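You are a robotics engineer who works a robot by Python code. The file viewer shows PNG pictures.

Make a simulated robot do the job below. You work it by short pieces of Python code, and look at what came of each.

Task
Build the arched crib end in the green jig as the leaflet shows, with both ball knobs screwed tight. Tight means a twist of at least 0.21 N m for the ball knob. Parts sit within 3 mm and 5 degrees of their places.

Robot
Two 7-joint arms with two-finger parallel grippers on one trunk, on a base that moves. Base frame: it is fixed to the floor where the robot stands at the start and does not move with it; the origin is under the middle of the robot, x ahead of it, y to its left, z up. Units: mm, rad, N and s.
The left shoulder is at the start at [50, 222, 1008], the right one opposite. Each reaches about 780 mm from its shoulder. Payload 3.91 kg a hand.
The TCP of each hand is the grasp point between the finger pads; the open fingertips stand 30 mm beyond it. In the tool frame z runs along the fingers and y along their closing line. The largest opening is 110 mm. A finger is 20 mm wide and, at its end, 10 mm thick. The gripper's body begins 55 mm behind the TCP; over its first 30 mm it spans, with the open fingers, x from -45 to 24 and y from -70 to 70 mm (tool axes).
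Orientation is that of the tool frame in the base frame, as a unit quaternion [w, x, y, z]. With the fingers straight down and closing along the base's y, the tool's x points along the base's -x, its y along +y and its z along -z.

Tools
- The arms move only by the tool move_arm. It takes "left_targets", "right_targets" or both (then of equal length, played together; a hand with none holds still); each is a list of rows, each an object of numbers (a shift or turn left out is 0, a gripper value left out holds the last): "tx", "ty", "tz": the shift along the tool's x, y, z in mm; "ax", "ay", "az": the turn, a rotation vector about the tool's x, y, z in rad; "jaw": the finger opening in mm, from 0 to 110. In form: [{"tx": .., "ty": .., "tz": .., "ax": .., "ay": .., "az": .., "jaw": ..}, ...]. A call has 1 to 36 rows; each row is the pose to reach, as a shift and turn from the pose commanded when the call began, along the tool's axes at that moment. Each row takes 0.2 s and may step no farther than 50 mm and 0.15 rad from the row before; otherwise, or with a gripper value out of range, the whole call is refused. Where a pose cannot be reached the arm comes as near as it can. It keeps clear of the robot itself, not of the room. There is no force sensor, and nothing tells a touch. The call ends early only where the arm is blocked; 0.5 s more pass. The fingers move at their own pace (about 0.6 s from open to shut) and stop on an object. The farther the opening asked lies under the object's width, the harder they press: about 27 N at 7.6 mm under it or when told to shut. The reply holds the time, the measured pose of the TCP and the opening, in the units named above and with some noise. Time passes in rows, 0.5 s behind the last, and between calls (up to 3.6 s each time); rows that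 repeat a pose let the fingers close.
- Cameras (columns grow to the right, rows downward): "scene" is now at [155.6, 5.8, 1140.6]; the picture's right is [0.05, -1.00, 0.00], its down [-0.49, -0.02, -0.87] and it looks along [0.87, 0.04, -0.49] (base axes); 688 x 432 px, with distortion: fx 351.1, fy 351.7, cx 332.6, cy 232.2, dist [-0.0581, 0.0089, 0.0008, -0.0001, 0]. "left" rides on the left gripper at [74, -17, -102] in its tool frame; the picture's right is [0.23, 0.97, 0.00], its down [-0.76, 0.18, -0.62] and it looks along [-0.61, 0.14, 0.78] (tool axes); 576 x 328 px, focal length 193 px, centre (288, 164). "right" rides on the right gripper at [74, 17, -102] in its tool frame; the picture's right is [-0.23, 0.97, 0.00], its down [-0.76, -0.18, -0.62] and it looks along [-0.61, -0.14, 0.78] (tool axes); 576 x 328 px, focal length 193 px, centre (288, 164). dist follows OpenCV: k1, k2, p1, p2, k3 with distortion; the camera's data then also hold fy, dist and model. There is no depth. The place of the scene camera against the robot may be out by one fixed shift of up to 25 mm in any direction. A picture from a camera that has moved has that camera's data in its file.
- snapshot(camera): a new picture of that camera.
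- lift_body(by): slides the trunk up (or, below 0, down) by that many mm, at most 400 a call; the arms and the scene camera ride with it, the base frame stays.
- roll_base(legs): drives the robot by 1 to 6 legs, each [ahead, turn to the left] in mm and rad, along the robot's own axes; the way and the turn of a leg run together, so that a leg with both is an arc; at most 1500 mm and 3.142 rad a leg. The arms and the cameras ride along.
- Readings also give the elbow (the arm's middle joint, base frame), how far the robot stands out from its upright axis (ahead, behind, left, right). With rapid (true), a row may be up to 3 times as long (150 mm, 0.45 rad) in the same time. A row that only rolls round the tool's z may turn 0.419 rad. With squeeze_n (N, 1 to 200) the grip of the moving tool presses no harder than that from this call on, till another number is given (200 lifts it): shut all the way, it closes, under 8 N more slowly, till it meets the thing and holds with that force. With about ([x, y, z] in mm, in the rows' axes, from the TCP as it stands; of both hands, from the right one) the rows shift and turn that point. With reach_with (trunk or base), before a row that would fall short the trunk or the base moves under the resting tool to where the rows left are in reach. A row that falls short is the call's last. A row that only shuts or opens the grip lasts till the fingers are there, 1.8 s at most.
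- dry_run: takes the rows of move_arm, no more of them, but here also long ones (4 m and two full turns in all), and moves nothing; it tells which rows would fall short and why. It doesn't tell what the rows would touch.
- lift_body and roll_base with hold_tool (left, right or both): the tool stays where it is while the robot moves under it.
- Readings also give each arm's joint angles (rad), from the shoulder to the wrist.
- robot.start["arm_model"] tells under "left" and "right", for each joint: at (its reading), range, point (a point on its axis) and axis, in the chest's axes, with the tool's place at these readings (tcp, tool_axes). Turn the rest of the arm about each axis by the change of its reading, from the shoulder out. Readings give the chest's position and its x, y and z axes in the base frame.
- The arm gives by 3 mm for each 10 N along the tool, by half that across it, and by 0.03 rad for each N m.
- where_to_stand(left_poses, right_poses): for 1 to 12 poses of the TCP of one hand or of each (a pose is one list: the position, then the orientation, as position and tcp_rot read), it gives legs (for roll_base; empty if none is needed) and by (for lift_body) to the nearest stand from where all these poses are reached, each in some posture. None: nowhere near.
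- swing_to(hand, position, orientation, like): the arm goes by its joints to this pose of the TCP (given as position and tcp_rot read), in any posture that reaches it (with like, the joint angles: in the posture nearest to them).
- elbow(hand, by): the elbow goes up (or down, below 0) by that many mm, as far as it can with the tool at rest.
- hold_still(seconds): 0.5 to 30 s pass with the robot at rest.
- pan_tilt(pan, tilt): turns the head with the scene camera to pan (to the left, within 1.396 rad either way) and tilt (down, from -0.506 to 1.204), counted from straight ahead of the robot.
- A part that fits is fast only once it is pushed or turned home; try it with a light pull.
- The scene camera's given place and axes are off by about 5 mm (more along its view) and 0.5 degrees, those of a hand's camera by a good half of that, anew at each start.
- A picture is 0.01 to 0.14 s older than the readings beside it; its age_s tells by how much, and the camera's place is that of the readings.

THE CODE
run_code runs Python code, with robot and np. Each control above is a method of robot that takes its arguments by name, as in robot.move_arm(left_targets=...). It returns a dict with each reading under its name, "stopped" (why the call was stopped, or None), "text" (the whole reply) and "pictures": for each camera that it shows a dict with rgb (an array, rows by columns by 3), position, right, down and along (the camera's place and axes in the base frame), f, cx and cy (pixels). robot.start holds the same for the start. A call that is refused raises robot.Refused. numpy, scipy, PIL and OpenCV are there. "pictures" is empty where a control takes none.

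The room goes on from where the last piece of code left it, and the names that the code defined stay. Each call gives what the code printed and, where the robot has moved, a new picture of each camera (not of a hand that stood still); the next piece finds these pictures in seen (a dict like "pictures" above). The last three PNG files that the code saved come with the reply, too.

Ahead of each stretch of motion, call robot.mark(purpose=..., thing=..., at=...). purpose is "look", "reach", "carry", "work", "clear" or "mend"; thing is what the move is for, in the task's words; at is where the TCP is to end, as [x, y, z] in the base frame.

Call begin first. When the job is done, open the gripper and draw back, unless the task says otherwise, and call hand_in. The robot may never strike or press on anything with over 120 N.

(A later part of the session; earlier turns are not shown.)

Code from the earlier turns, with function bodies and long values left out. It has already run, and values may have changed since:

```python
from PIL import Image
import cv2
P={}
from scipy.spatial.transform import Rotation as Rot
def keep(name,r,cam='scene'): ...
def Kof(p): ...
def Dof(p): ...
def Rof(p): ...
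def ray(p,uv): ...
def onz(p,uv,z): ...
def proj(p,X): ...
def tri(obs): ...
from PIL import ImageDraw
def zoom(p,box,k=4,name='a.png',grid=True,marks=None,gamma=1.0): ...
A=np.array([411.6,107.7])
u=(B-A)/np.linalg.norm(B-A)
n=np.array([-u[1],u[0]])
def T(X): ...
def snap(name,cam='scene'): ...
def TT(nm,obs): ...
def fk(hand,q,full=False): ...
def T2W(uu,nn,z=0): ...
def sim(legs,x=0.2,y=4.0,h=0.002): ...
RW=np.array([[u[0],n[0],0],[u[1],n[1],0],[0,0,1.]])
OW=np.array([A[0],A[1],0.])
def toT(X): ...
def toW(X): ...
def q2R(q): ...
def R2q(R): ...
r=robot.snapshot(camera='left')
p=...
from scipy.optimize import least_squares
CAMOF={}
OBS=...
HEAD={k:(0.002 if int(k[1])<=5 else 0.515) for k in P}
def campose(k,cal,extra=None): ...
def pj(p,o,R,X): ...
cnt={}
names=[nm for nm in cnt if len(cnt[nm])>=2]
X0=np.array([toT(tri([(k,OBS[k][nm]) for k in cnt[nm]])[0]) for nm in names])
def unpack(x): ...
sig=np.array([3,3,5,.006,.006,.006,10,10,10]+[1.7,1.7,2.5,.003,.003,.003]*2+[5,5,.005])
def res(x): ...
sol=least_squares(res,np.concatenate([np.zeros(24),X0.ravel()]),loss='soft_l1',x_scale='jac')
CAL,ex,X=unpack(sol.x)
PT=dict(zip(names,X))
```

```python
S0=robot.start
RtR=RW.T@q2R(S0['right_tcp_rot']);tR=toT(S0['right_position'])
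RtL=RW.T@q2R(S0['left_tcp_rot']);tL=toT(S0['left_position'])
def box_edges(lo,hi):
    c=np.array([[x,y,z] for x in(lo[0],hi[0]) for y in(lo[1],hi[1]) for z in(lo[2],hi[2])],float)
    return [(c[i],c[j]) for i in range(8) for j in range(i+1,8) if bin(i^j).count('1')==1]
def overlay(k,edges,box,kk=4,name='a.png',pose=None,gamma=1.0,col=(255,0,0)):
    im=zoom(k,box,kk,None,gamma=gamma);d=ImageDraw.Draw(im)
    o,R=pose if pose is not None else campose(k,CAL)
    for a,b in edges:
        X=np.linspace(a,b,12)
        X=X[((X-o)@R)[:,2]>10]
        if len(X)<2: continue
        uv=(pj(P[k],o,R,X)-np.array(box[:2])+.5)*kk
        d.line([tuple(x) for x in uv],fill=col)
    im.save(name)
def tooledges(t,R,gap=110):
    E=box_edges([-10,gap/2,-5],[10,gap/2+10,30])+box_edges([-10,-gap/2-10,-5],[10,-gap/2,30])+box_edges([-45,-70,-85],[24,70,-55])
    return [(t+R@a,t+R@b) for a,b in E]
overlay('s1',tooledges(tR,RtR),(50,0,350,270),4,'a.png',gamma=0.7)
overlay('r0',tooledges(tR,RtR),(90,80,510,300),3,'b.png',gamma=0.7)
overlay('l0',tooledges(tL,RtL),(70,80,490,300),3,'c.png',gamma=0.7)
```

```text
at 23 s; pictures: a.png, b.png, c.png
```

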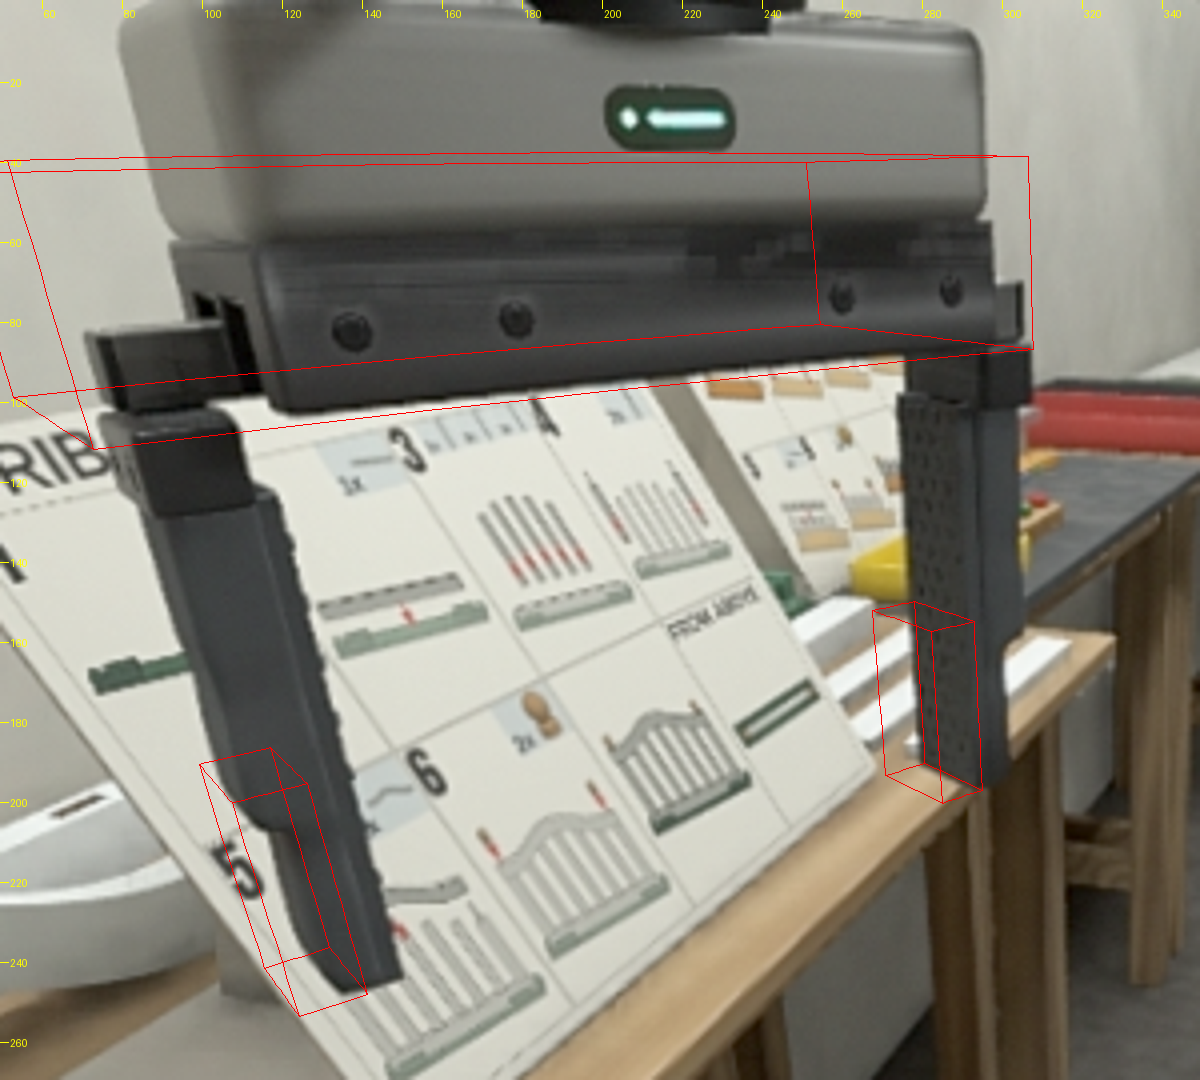

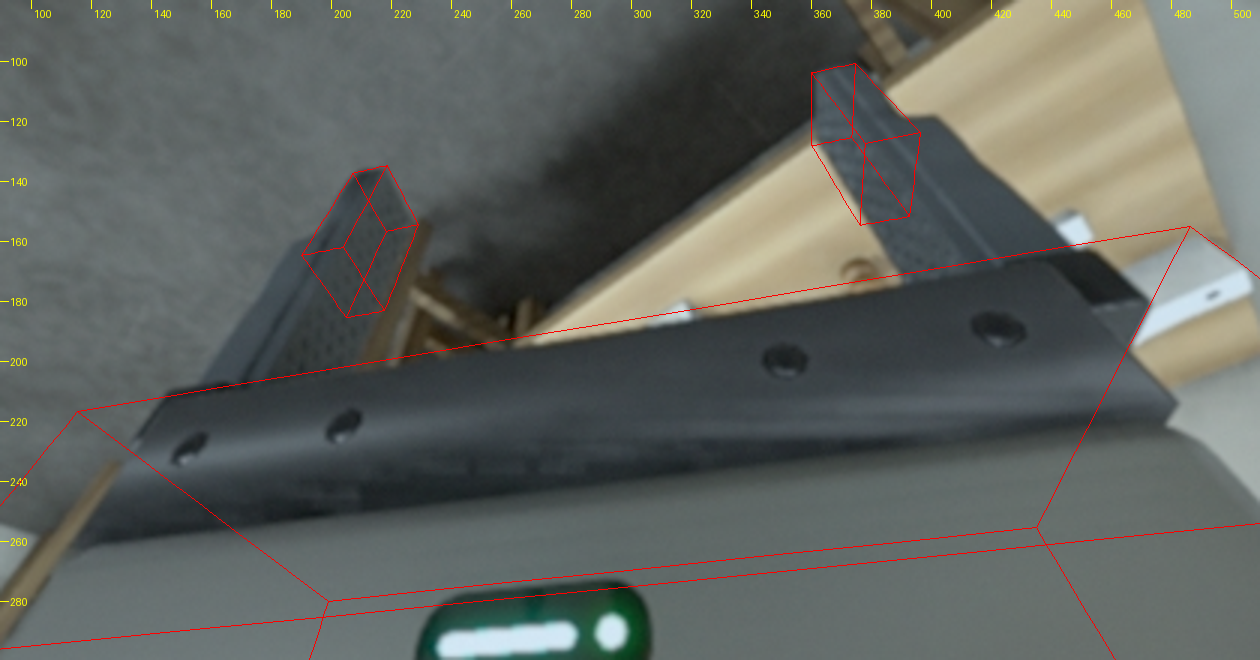

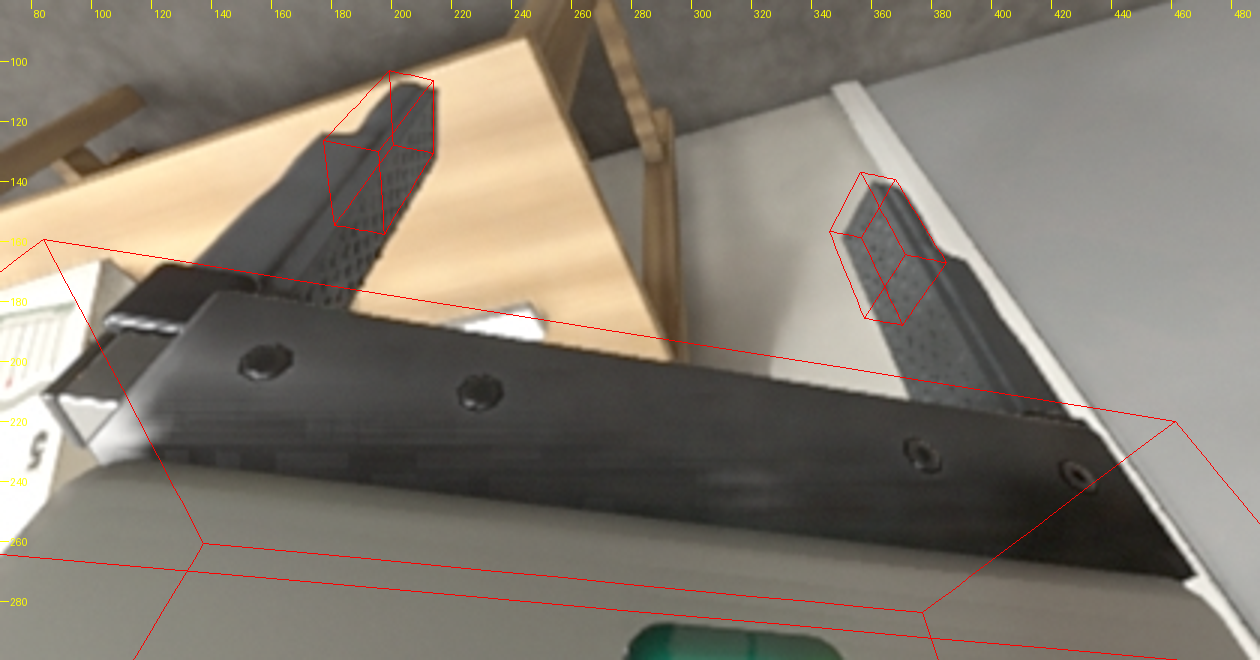

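```python
def snap(name,cam='scene',N=4):
    ps=[robot.snapshot(camera=cam)['pictures'][cam] for i in range(N)]
    p=dict(ps[-1]);p['rgb']=np.clip(np.mean([x['rgb'].astype(float) for x in ps],0)+.5,0,255).astype(np.uint8)
    P[name]=p;CAMOF[name]=cam
    return p
snap('r6','right');snap('l6','left')
def montage(ims,name,cols=2):
    w=max(i.width for i in ims);h=max(i.height for i in ims);rows=(len(ims)+cols-1)//cols
    M=Image.new('RGB',(w*cols,h*rows))
    for j,i in enumerate(ims): M.paste(i,((j%cols)*w,(j//cols)*h))
    M.save(name)
montage([zoom('r6',(135,120,245,240),7,None,gamma=.6),zoom('r6',(335,90,445,210),7,None,gamma=.6)],'a.png')
montage([zoom('l6',(135,100,245,220),7,None,gamma=.7),zoom('l6',(335,130,445,250),7,None,gamma=.7)],'b.png')
montage([zoom('s1',(100,150,180,260),6,None,gamma=.7),zoom('s1',(250,100,330,210),6,None,gamma=.7),zoom('s0',(520,150,600,260),6,None,gamma=.7),zoom('s0',(150,190,230,300),6,None,gamma=.7),zoom('s0',(0,180,80,290),6,None,gamma=.7),zoom('s5',(70,160,150,270),6,None,gamma=.7)],'c.png',3)
```

```text
at 23 s; pictures: a.png, b.png, c.png
```

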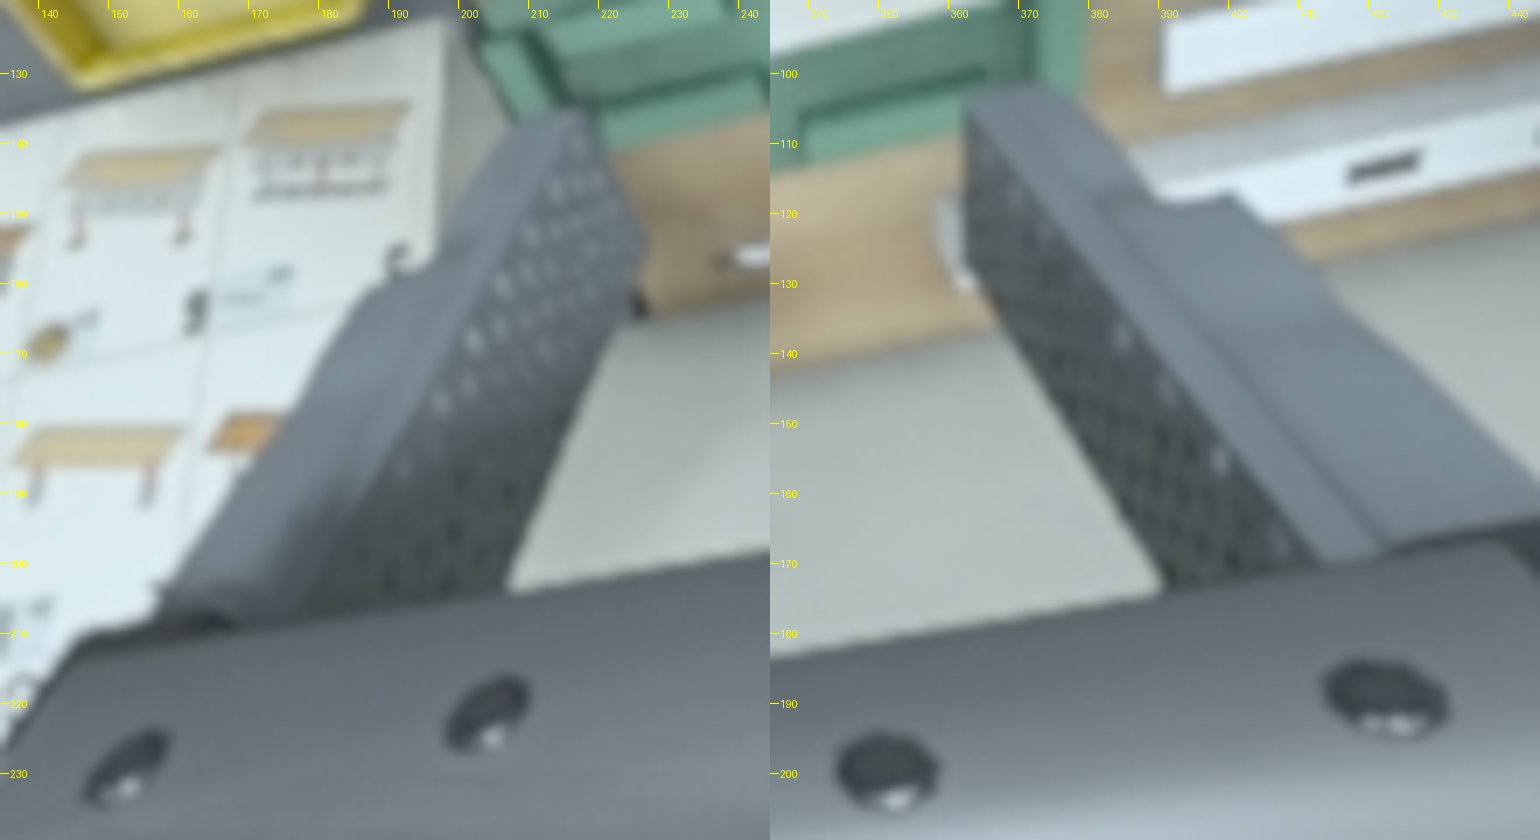

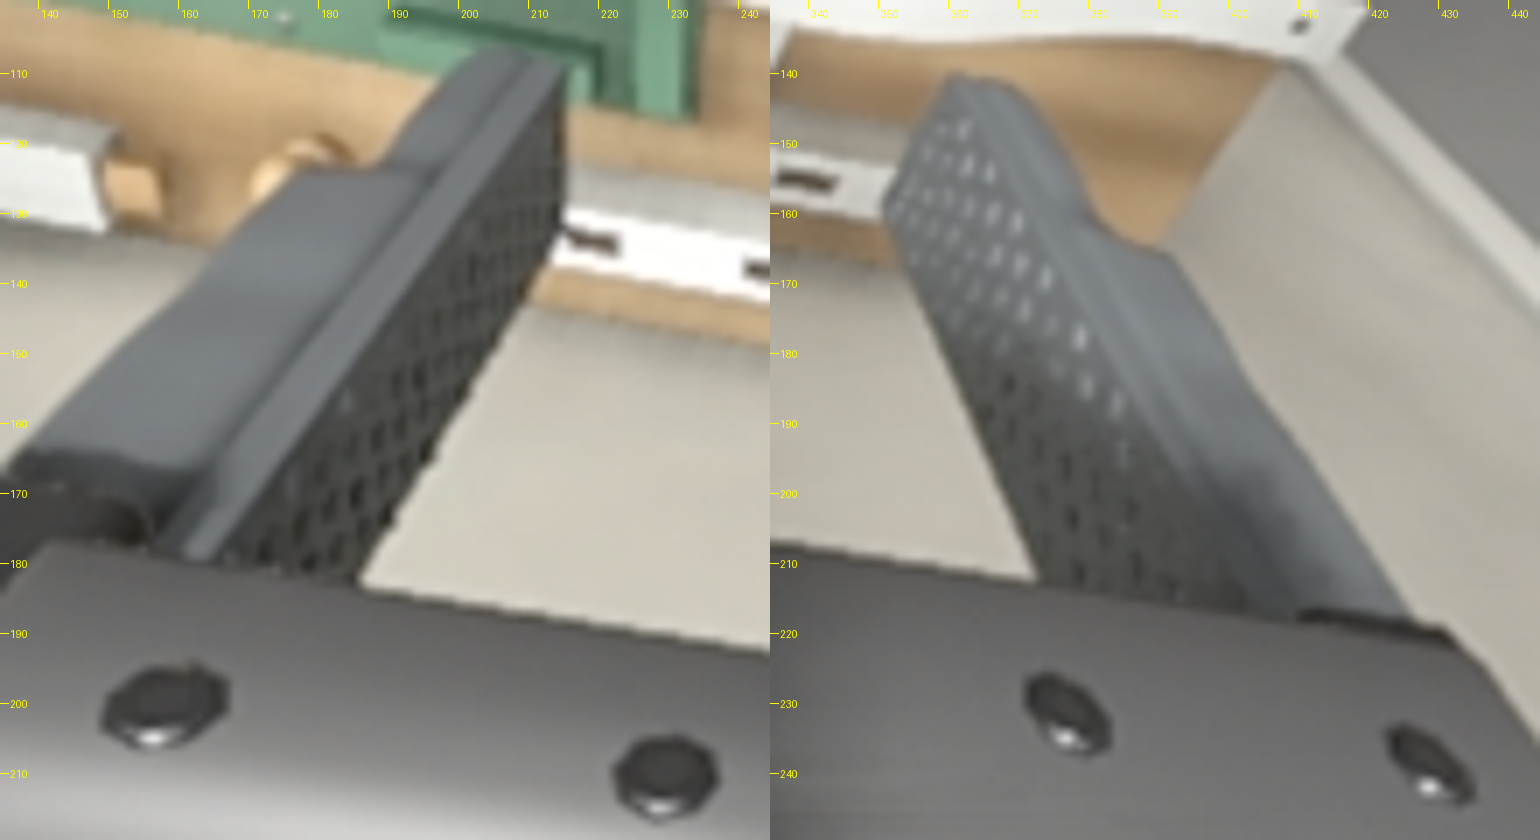

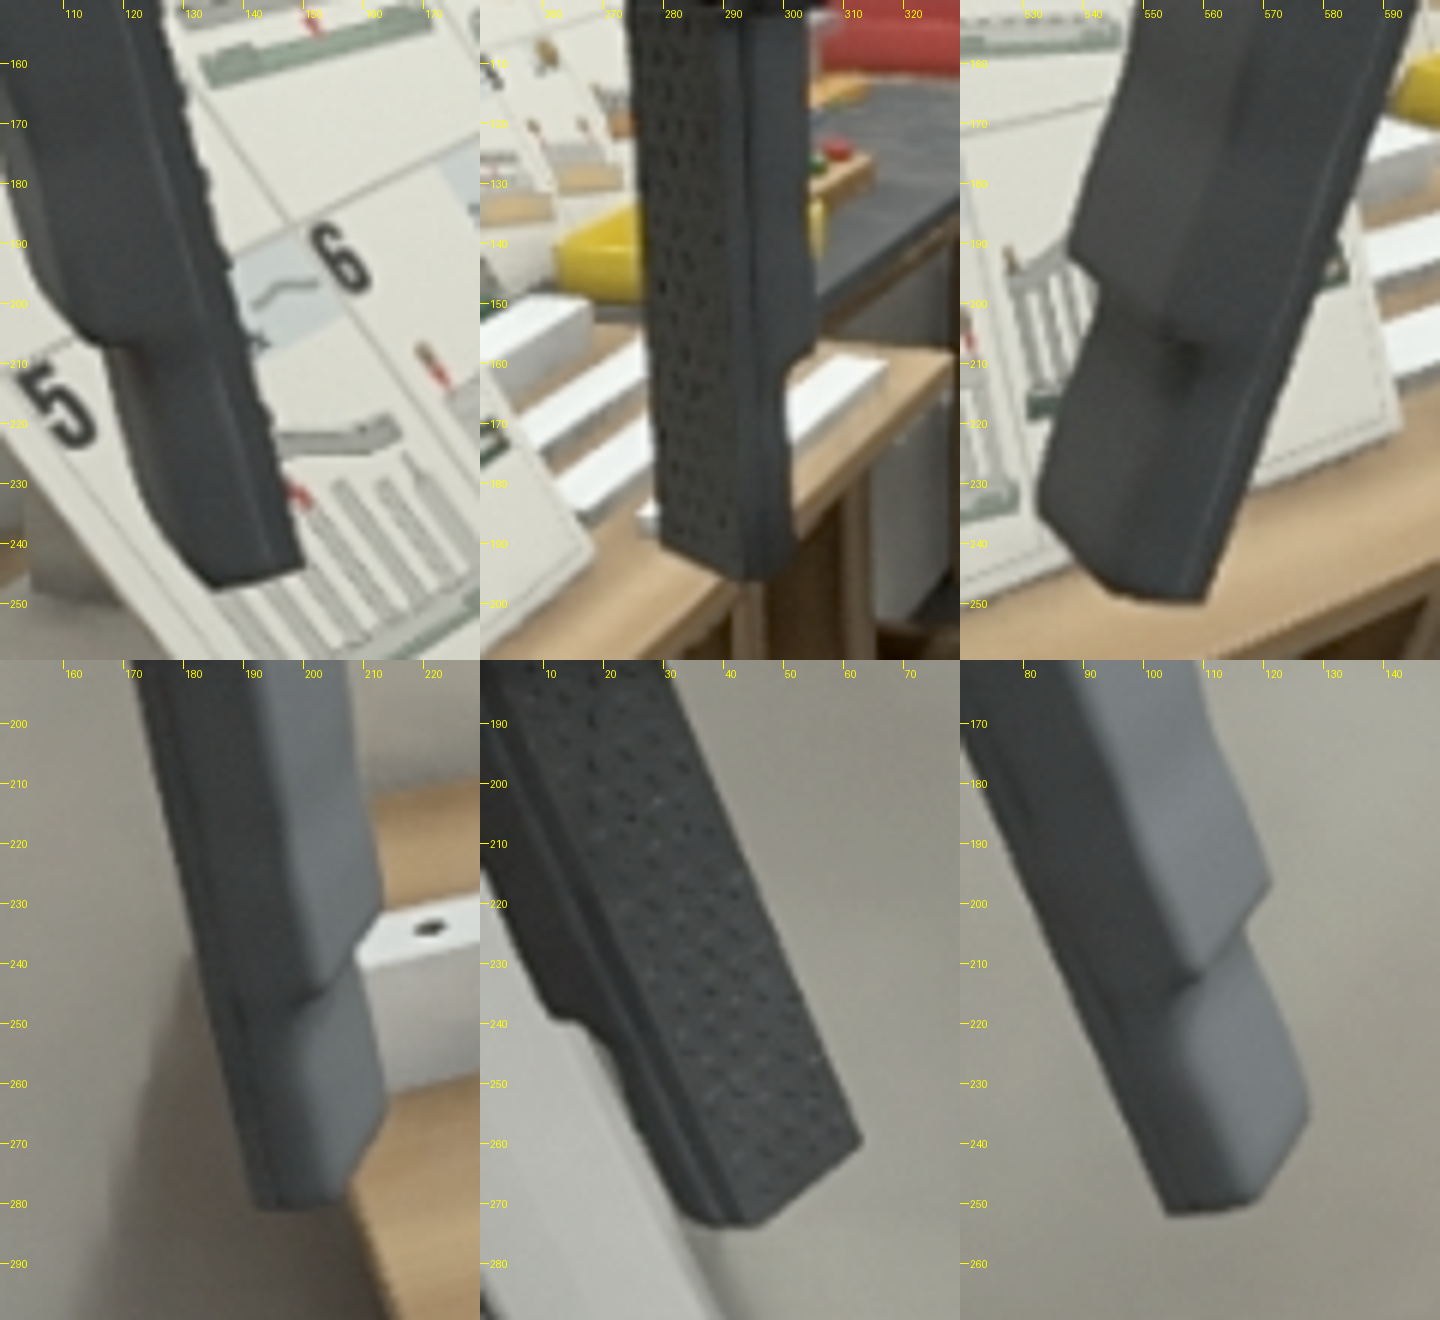

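```python
HC={}
for h,t,R in [('left',tL,RtL),('right',tR,RtR)]:
    p=S0['pictures'][h];HC[h]=(R.T@(toT(p['position'])-t),R.T@RW.T@Rof(p))
np.set_printoptions(precision=4,suppress=True);print(HC)
# symmetric nominal mount
M=np.diag([1,-1,1.]);o_=(HC['right'][0]+M@HC['left'][0])/2
Rr=HC['right'][1];Rl=M@HC['left'][1]@np.diag([-1,1,1.]);uu_,_,vv_=np.linalg.svd(Rr+Rl);Rm=uu_@vv_
HC={'right':(o_,Rm),'left':(M@o_,M@Rm@np.diag([-1,1,1.]))}
def toolpose_of(k):
    p=P[k];oc,Rc=HC[CAMOF[k]];R=RW.T@Rof(p)@Rc.T;return toT(p['position'])-R@oc,R
TP={('s0','right'):(tR,RtR),('s1','right'):(tR,RtR),('s0','left'):(tL,RtL),('s5','left'):toolpose_of('l5'),('r6','right'):toolpose_of('r6'),('l6','left'):toolpose_of('l6')}
TOBS=[('r6','right',{'pn-':(217.8,134.9),'pf-':(227.1,154.4),'pn+':(362.2,103.4),'pf+':(362.2,126.9),'sa-':(152.6,229.2),'sb-':(204.1,221.5),'sb+':(351.2,199.6),'sa+':(422.4,189.1)}),
('l6','left',{'pn-':(215.5,108.4),'pf-':(215.4,131.6),'pn+':(360.1,139.8),'pf+':(350.4,159.1),'sa-':(158.1,200.2),'sb-':(229.5,210.4),'sb+':(376.9,231.4),'sa+':(428.6,238.6)}),
('s1','right',{'pn+':(150.3,244.2),'pf-':(279.7,190.3),'pn-':(292,196.3),'sa+':(137.3,82),'sb+':(178.5,79),'sb-':(260,73.5),'sa-':(287.3,72)}),
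('s0','right',{'pn+':(560.3,249.8)}),('s0','left',{'pn-':(192,281),'pf+':(63.5,259.5),'pn+':(45.7,274)}),('s5','left',{'pn-':(103.8,252.2)})]
def feat(nm,g):
    s=1 if nm[-1]=='+' else -1
    if nm[0]=='p': return np.array([(10+g[0])*(1 if nm[1]=='n' else -1),s*(55+g[1]),30+g[2]])
    return np.array([16+g[3],s*((44+g[4]) if nm[1]=='a' else (22+g[5])),-62+g[6]])
gs=np.array([.5,.7,.5,10,10,10,10])
def res2(x):
    out=[res(x[7:]),x[:7]/gs];cal,ex,X=unpack(x[7:])
    for k,h,ob in TOBS:
        o,R=campose(k,cal);t,Rt=TP[(k,h)]
        Xs=np.array([t+Rt@feat(nm,x[:7]) for nm in ob])
        out.append(((pj(P[k],o,R,Xs)-np.array(list(ob.values())))/(0.5 if k[0]!='s' else 0.8)).ravel())
    return np.concatenate(out)
sol2=least_squares(res2,np.concatenate([np.zeros(7),sol.x]),loss='soft_l1',x_scale='jac')
CAL,ex,X=unpack(sol2.x[7:]);print(sol2.x[:7],CAL,ex)
np.set_printoptions(precision=1,suppress=True)
print(res2(sol2.x)[-56:]*.5)
cov=np.linalg.inv(sol2.jac.T@sol2.jac);print(np.sqrt(np.diag(cov))[7:28]*np.array([1,1,1,1e3,1e3,1e3,1,1,1]+[1,1,1,1e3,1e3,1e3]*2))
PT=dict(zip(names,X))
for nm in sorted(names): print(nm,PT[nm],len(cnt[nm]))
```

```text
{'left': (array([  73.5337,  -16.753 , -103.2   ]), array([[ 0.2272, -0.7618, -0.6067],
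       [ 0.9739,  0.1773,  0.142 ],
       [-0.0006, -0.6231,  0.7822]])), 'right': (array([  74.1087,   16.5   , -104.252 ]), array([[-0.2263, -0.7608, -0.6083],
       [ 0.9741, -0.1781, -0.1396],
       [-0.0021, -0.6241,  0.7813]]))}
[-0.4623  0.3592 -0.1471  7.4564  1.2014  2.8294 -1.6072] {'scene': array([-2.1758,  1.037 ,  1.0438, -0.0001,  0.0083, -0.0048, 12.7468,
       -4.504 , -8.9684]), 'left': array([-2.3031, -2.3953,  1.8194, -0.0012,  0.0099, -0.0023]), 'right': array([-0.1253,  0.6031,  1.3994, -0.0049,  0.0003,  0.0011])} [-1.5704  3.7301  0.0019]
[-0.4  0.   0.4 -0.3 -0.2  0.3 -0.4  0.4 -0.3  0.1 -0.   0.   0.2 -0.
 -0.  -0.1 -0.4 -0.2 -0.4  0.1 -0.4 -0.2 -1.1 -0.7 -0.1  0.2  0.4  0.1
  0.2 -0.1 -0.2 -0.1 -0.   0.  -0.6  0.   0.3  0.3  0.1  0.3 -0.1  0.1
 -0.4  0.1 -0.4 -0.  -0.6 -0.4 -1.  -0.6 -0.6 -0.1 -0.8 -0.1  0.3  0.7]
[1.3 1.  0.7 1.4 1.4 0.9 0.6 1.2 1.2 0.2 0.4 0.7 2.  1.7 1.3 0.2 0.4 0.7
 1.8 1.3 1.2]
L1bl [ 81.3 205.3 805.5] 4
L1br [325.4 207.2 806.2] 2
L1fl [ 81.6 176.2 804.8] 4
L1fr [331.1 185.1 799.9] 2
L2bl [238.5 372.  805.7] 2
L2br [518.9 370.3 802.5] 3
L2fr [520.6 338.5 802.6] 2
P1bl [856.8 230.6 816.5] 3
P1br [1057.1  235.5  819.5] 4
P1fl [854.8 191.2 822.1] 3
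P1fr [1056.7  198.1  820.9] 4
P2bl [801.7 467.5 813.9] 2
P2br [1004.5  468.8  815.6] 4
P2fl [803.6 431.2 809.4] 2
P2fr [1003.9  430.8  816.1] 4
R1bl [801.6  52.8 802.3] 3
R1br [1051.3   52.3  802.5] 4
R1fl [800.3  23.  804. ] 3
R1fr [1051.9   22.6  801.7] 4
R2bl [802.  107.2 798.7] 3
R2br [1096.9  108.8  800.1] 3
R2fl [800.9  77.2 799.5] 3
R2fr [1095.1   78.1  802. ] 4
R3br [1077.8  167.9  799.8] 3
R3fr [1075.2  136.5  802.3] 4
archbr [518.6 307.1 832.9] 2
archfl [ 18.6 270.9 837.7] 3
archhl [ 40.3 286.4 835.7] 3
knob1 [227.3 122.9 824.9] 4
lfL [ 346.5  199.8 1059. ] 5
lfR [ 764.3  207.  1059.4] 4
railbl [113.3 420.4 835.2] 3
railfl [114.1 392.9 835. ] 3
scBL [721.1 355.8 801.7] 2
scBR [939.8 359.  802. ] 4
scFR [943.1 296.2 798.4] 3
sl1 [135.1 406.5 834.9] 3
sl2 [213.  408.  834.4] 4
sl3 [287.7 409.  833.6] 3
sl4 [363.1 409.7 834.4] 3
sl5 [438.3 411.6 833.7] 4
sl6 [513.8 413.2 833.2] 3
tabB [1114.4    6.5  789.6] 4
tabBL [  1.5 475.  793.3] 2
tabBR [1113.8  489.5  786.9] 2
at 23 s; pictures: none, as the robot has not moved
```

```python
HC={'right':(np.array([74,17,-102.]),HC['right'][1]),'left':(np.array([74,-17,-102.]),HC['left'][1])}
LOG=[]
def rd(r):
    global LAST
    LAST=r;LOG.append({k:v for k,v in r.items() if k!='pictures'})
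    print('t',r['t'],'stopped',r['stopped'],'| chest',toT(r['chest position']),r['robot x, y, heading'])
    known=('t:','left_','right_','trunk','robot x','stands','chest','head pan')
    for l in r['text'].split('\n'):
        if not l.startswith(known): print('  !!',l)
    for h in('left','right'):
        print(h,toT(r[h+'_position']),'gap',r[h+'_finger_gap'],'elbow',toT(r[h+'_elbow']),'q',r[h+'_joint angles'])
robot.mark(purpose='reach',thing='bottom rail (stand closer)',at=list(toW([437,228,1237])))
r=robot.roll_base(legs=[[70,0.015]]);rd(r)
snap('s8');snap('l8','left');snap('r8','right')
d=robot.dry_run(left_targets=[{'tx':-100,'tz':50}]);print(d)
```

```text
t 23.9 stopped None | chest [ 600.1 -137.4 1234.2] [596.6, -479.4, 0.525]
left [ 436.9  231.5 1236.7] gap 109.9 elbow [ 189.1  130.2 1314. ] q [1.904, 0.749, -1.304, 1.885, -1.161, 1.948, -1.892]
right [ 783.   222.1 1275.8] gap 110.1 elbow [1019.2  114.1 1334.8] q [2.014, 0.771, -1.312, 1.826, -1.079, 2.009, -1.932]
{'stopped': None, 'text': 'every row is in reach', 'every row is in reach': '', 'pictures': {}}
at 24 s; pictures: scene, right, left
```

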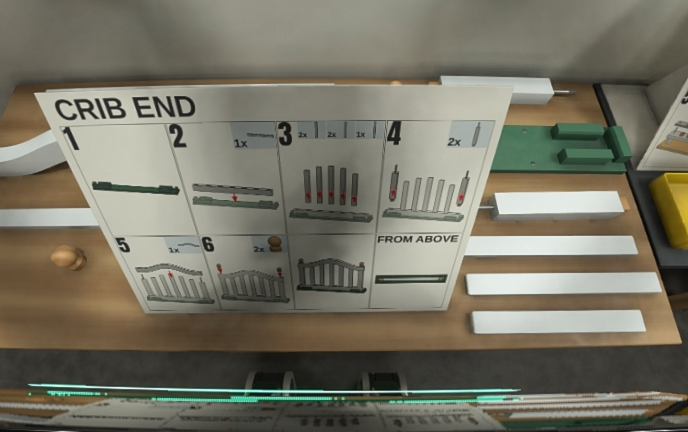

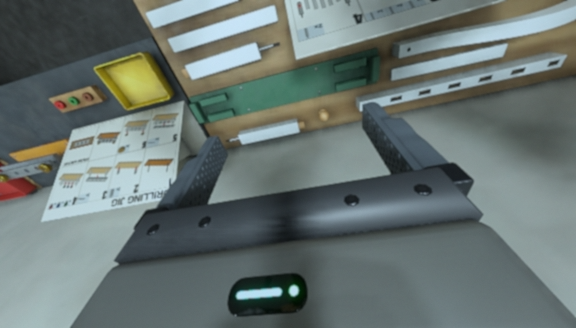

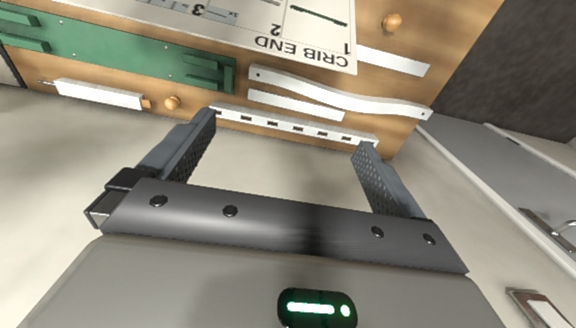

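```python
zoom('r8',(170,30,420,160),6,'a.png',gamma=.8)
zoom('l8',(0,0,260,125),6,'b.png')
zoom('s8',(480,60,660,240),7,'c.png',gamma=.8)
def onzT(k,uv,z,cal=None):
    o,R=campose(k,cal or CAL);p=P[k]
    x=cv2.undistortPointsIter(np.array([[uv]],float),Kof(p),Dof(p),None,None,(3,50,1e-9))[0,0]
    d=R@np.array([x[0],x[1],1]);return o+d*(z-o[2])/d[2]
def rayT(k,uv):
    o,R=campose(k,CAL);p=P[k]
    x=cv2.undistortPointsIter(np.array([[uv]],float),Kof(p),Dof(p),None,None,(3,50,1e-9))[0,0]
    d=R@np.array([x[0],x[1],1]);return o,d/np.linalg.norm(d)
def triT(obs):
    A_=np.zeros((3,3));b=np.zeros(3);rs=[]
    for k,uv in obs:
        o,d=rayT(k,uv);M=np.eye(3)-np.outer(d,d);A_+=M;b+=M@o;rs.append((o,M))
    X=np.linalg.solve(A_,b);return X,[round(float(np.linalg.norm(M@(X-o))),1) for o,M in rs]
for nm,uv,z in [('plate front top',(500,132.5),799),('plate front bot',(500,136),791),('plate back',(500,92),799),('plate FR',(609,133),799),
 ('fb bl bot',(544.5,127),799),('fb tl f',(552.5,119),821),('fb tl b',(550,111),821),('fb tr f',(597,119.5),821),('fb tr b',(594,111.5),821),
 ('bb bl bot',(538.5,104.3),799),('bb tl f',(544.5,96.5),821),('bb tl b',(542.5,88.5),821),('bb tr b',(585.3,89),821),
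 ('e tr f',(614.5,118.3),821),('e tl f',(605.5,118.3),821),('e tl b',(595,90.7),821),('e tr b',(604,91),821),('e bl f',(596,125),799)]:
    print(nm,onzT('s7',uv,z))
```

```text
plate front top [903.6 283.  799. ]
plate front bot [906.9 281.6 791. ]
plate back [922.2 373.5 799. ]
plate FR [1105.9  285.7  799. ]
fb bl bot [987.5 296.1 799. ]
fb tl f [989.  295.9 821. ]
fb tl b [989.  312.9 821. ]
fb tr f [1070.5  296.8  821. ]
fb tr b [1070.4  314.   821. ]
bb bl bot [989.1 346.5 799. ]
bb tl f [987.4 344.8 821. ]
bb tl b [988.4 363.  821. ]
bb tr b [1069.9  364.5  821. ]
e tr f [1104.3  300.3  821. ]
e tl f [1087.3  299.8  821. ]
e tl b [1087.5  361.2  821. ]
e tr b [1104.9  361.2  821. ]
e bl f [1086.4  302.6  799. ]
at 24 s; pictures: a.png, b.png, c.png
```

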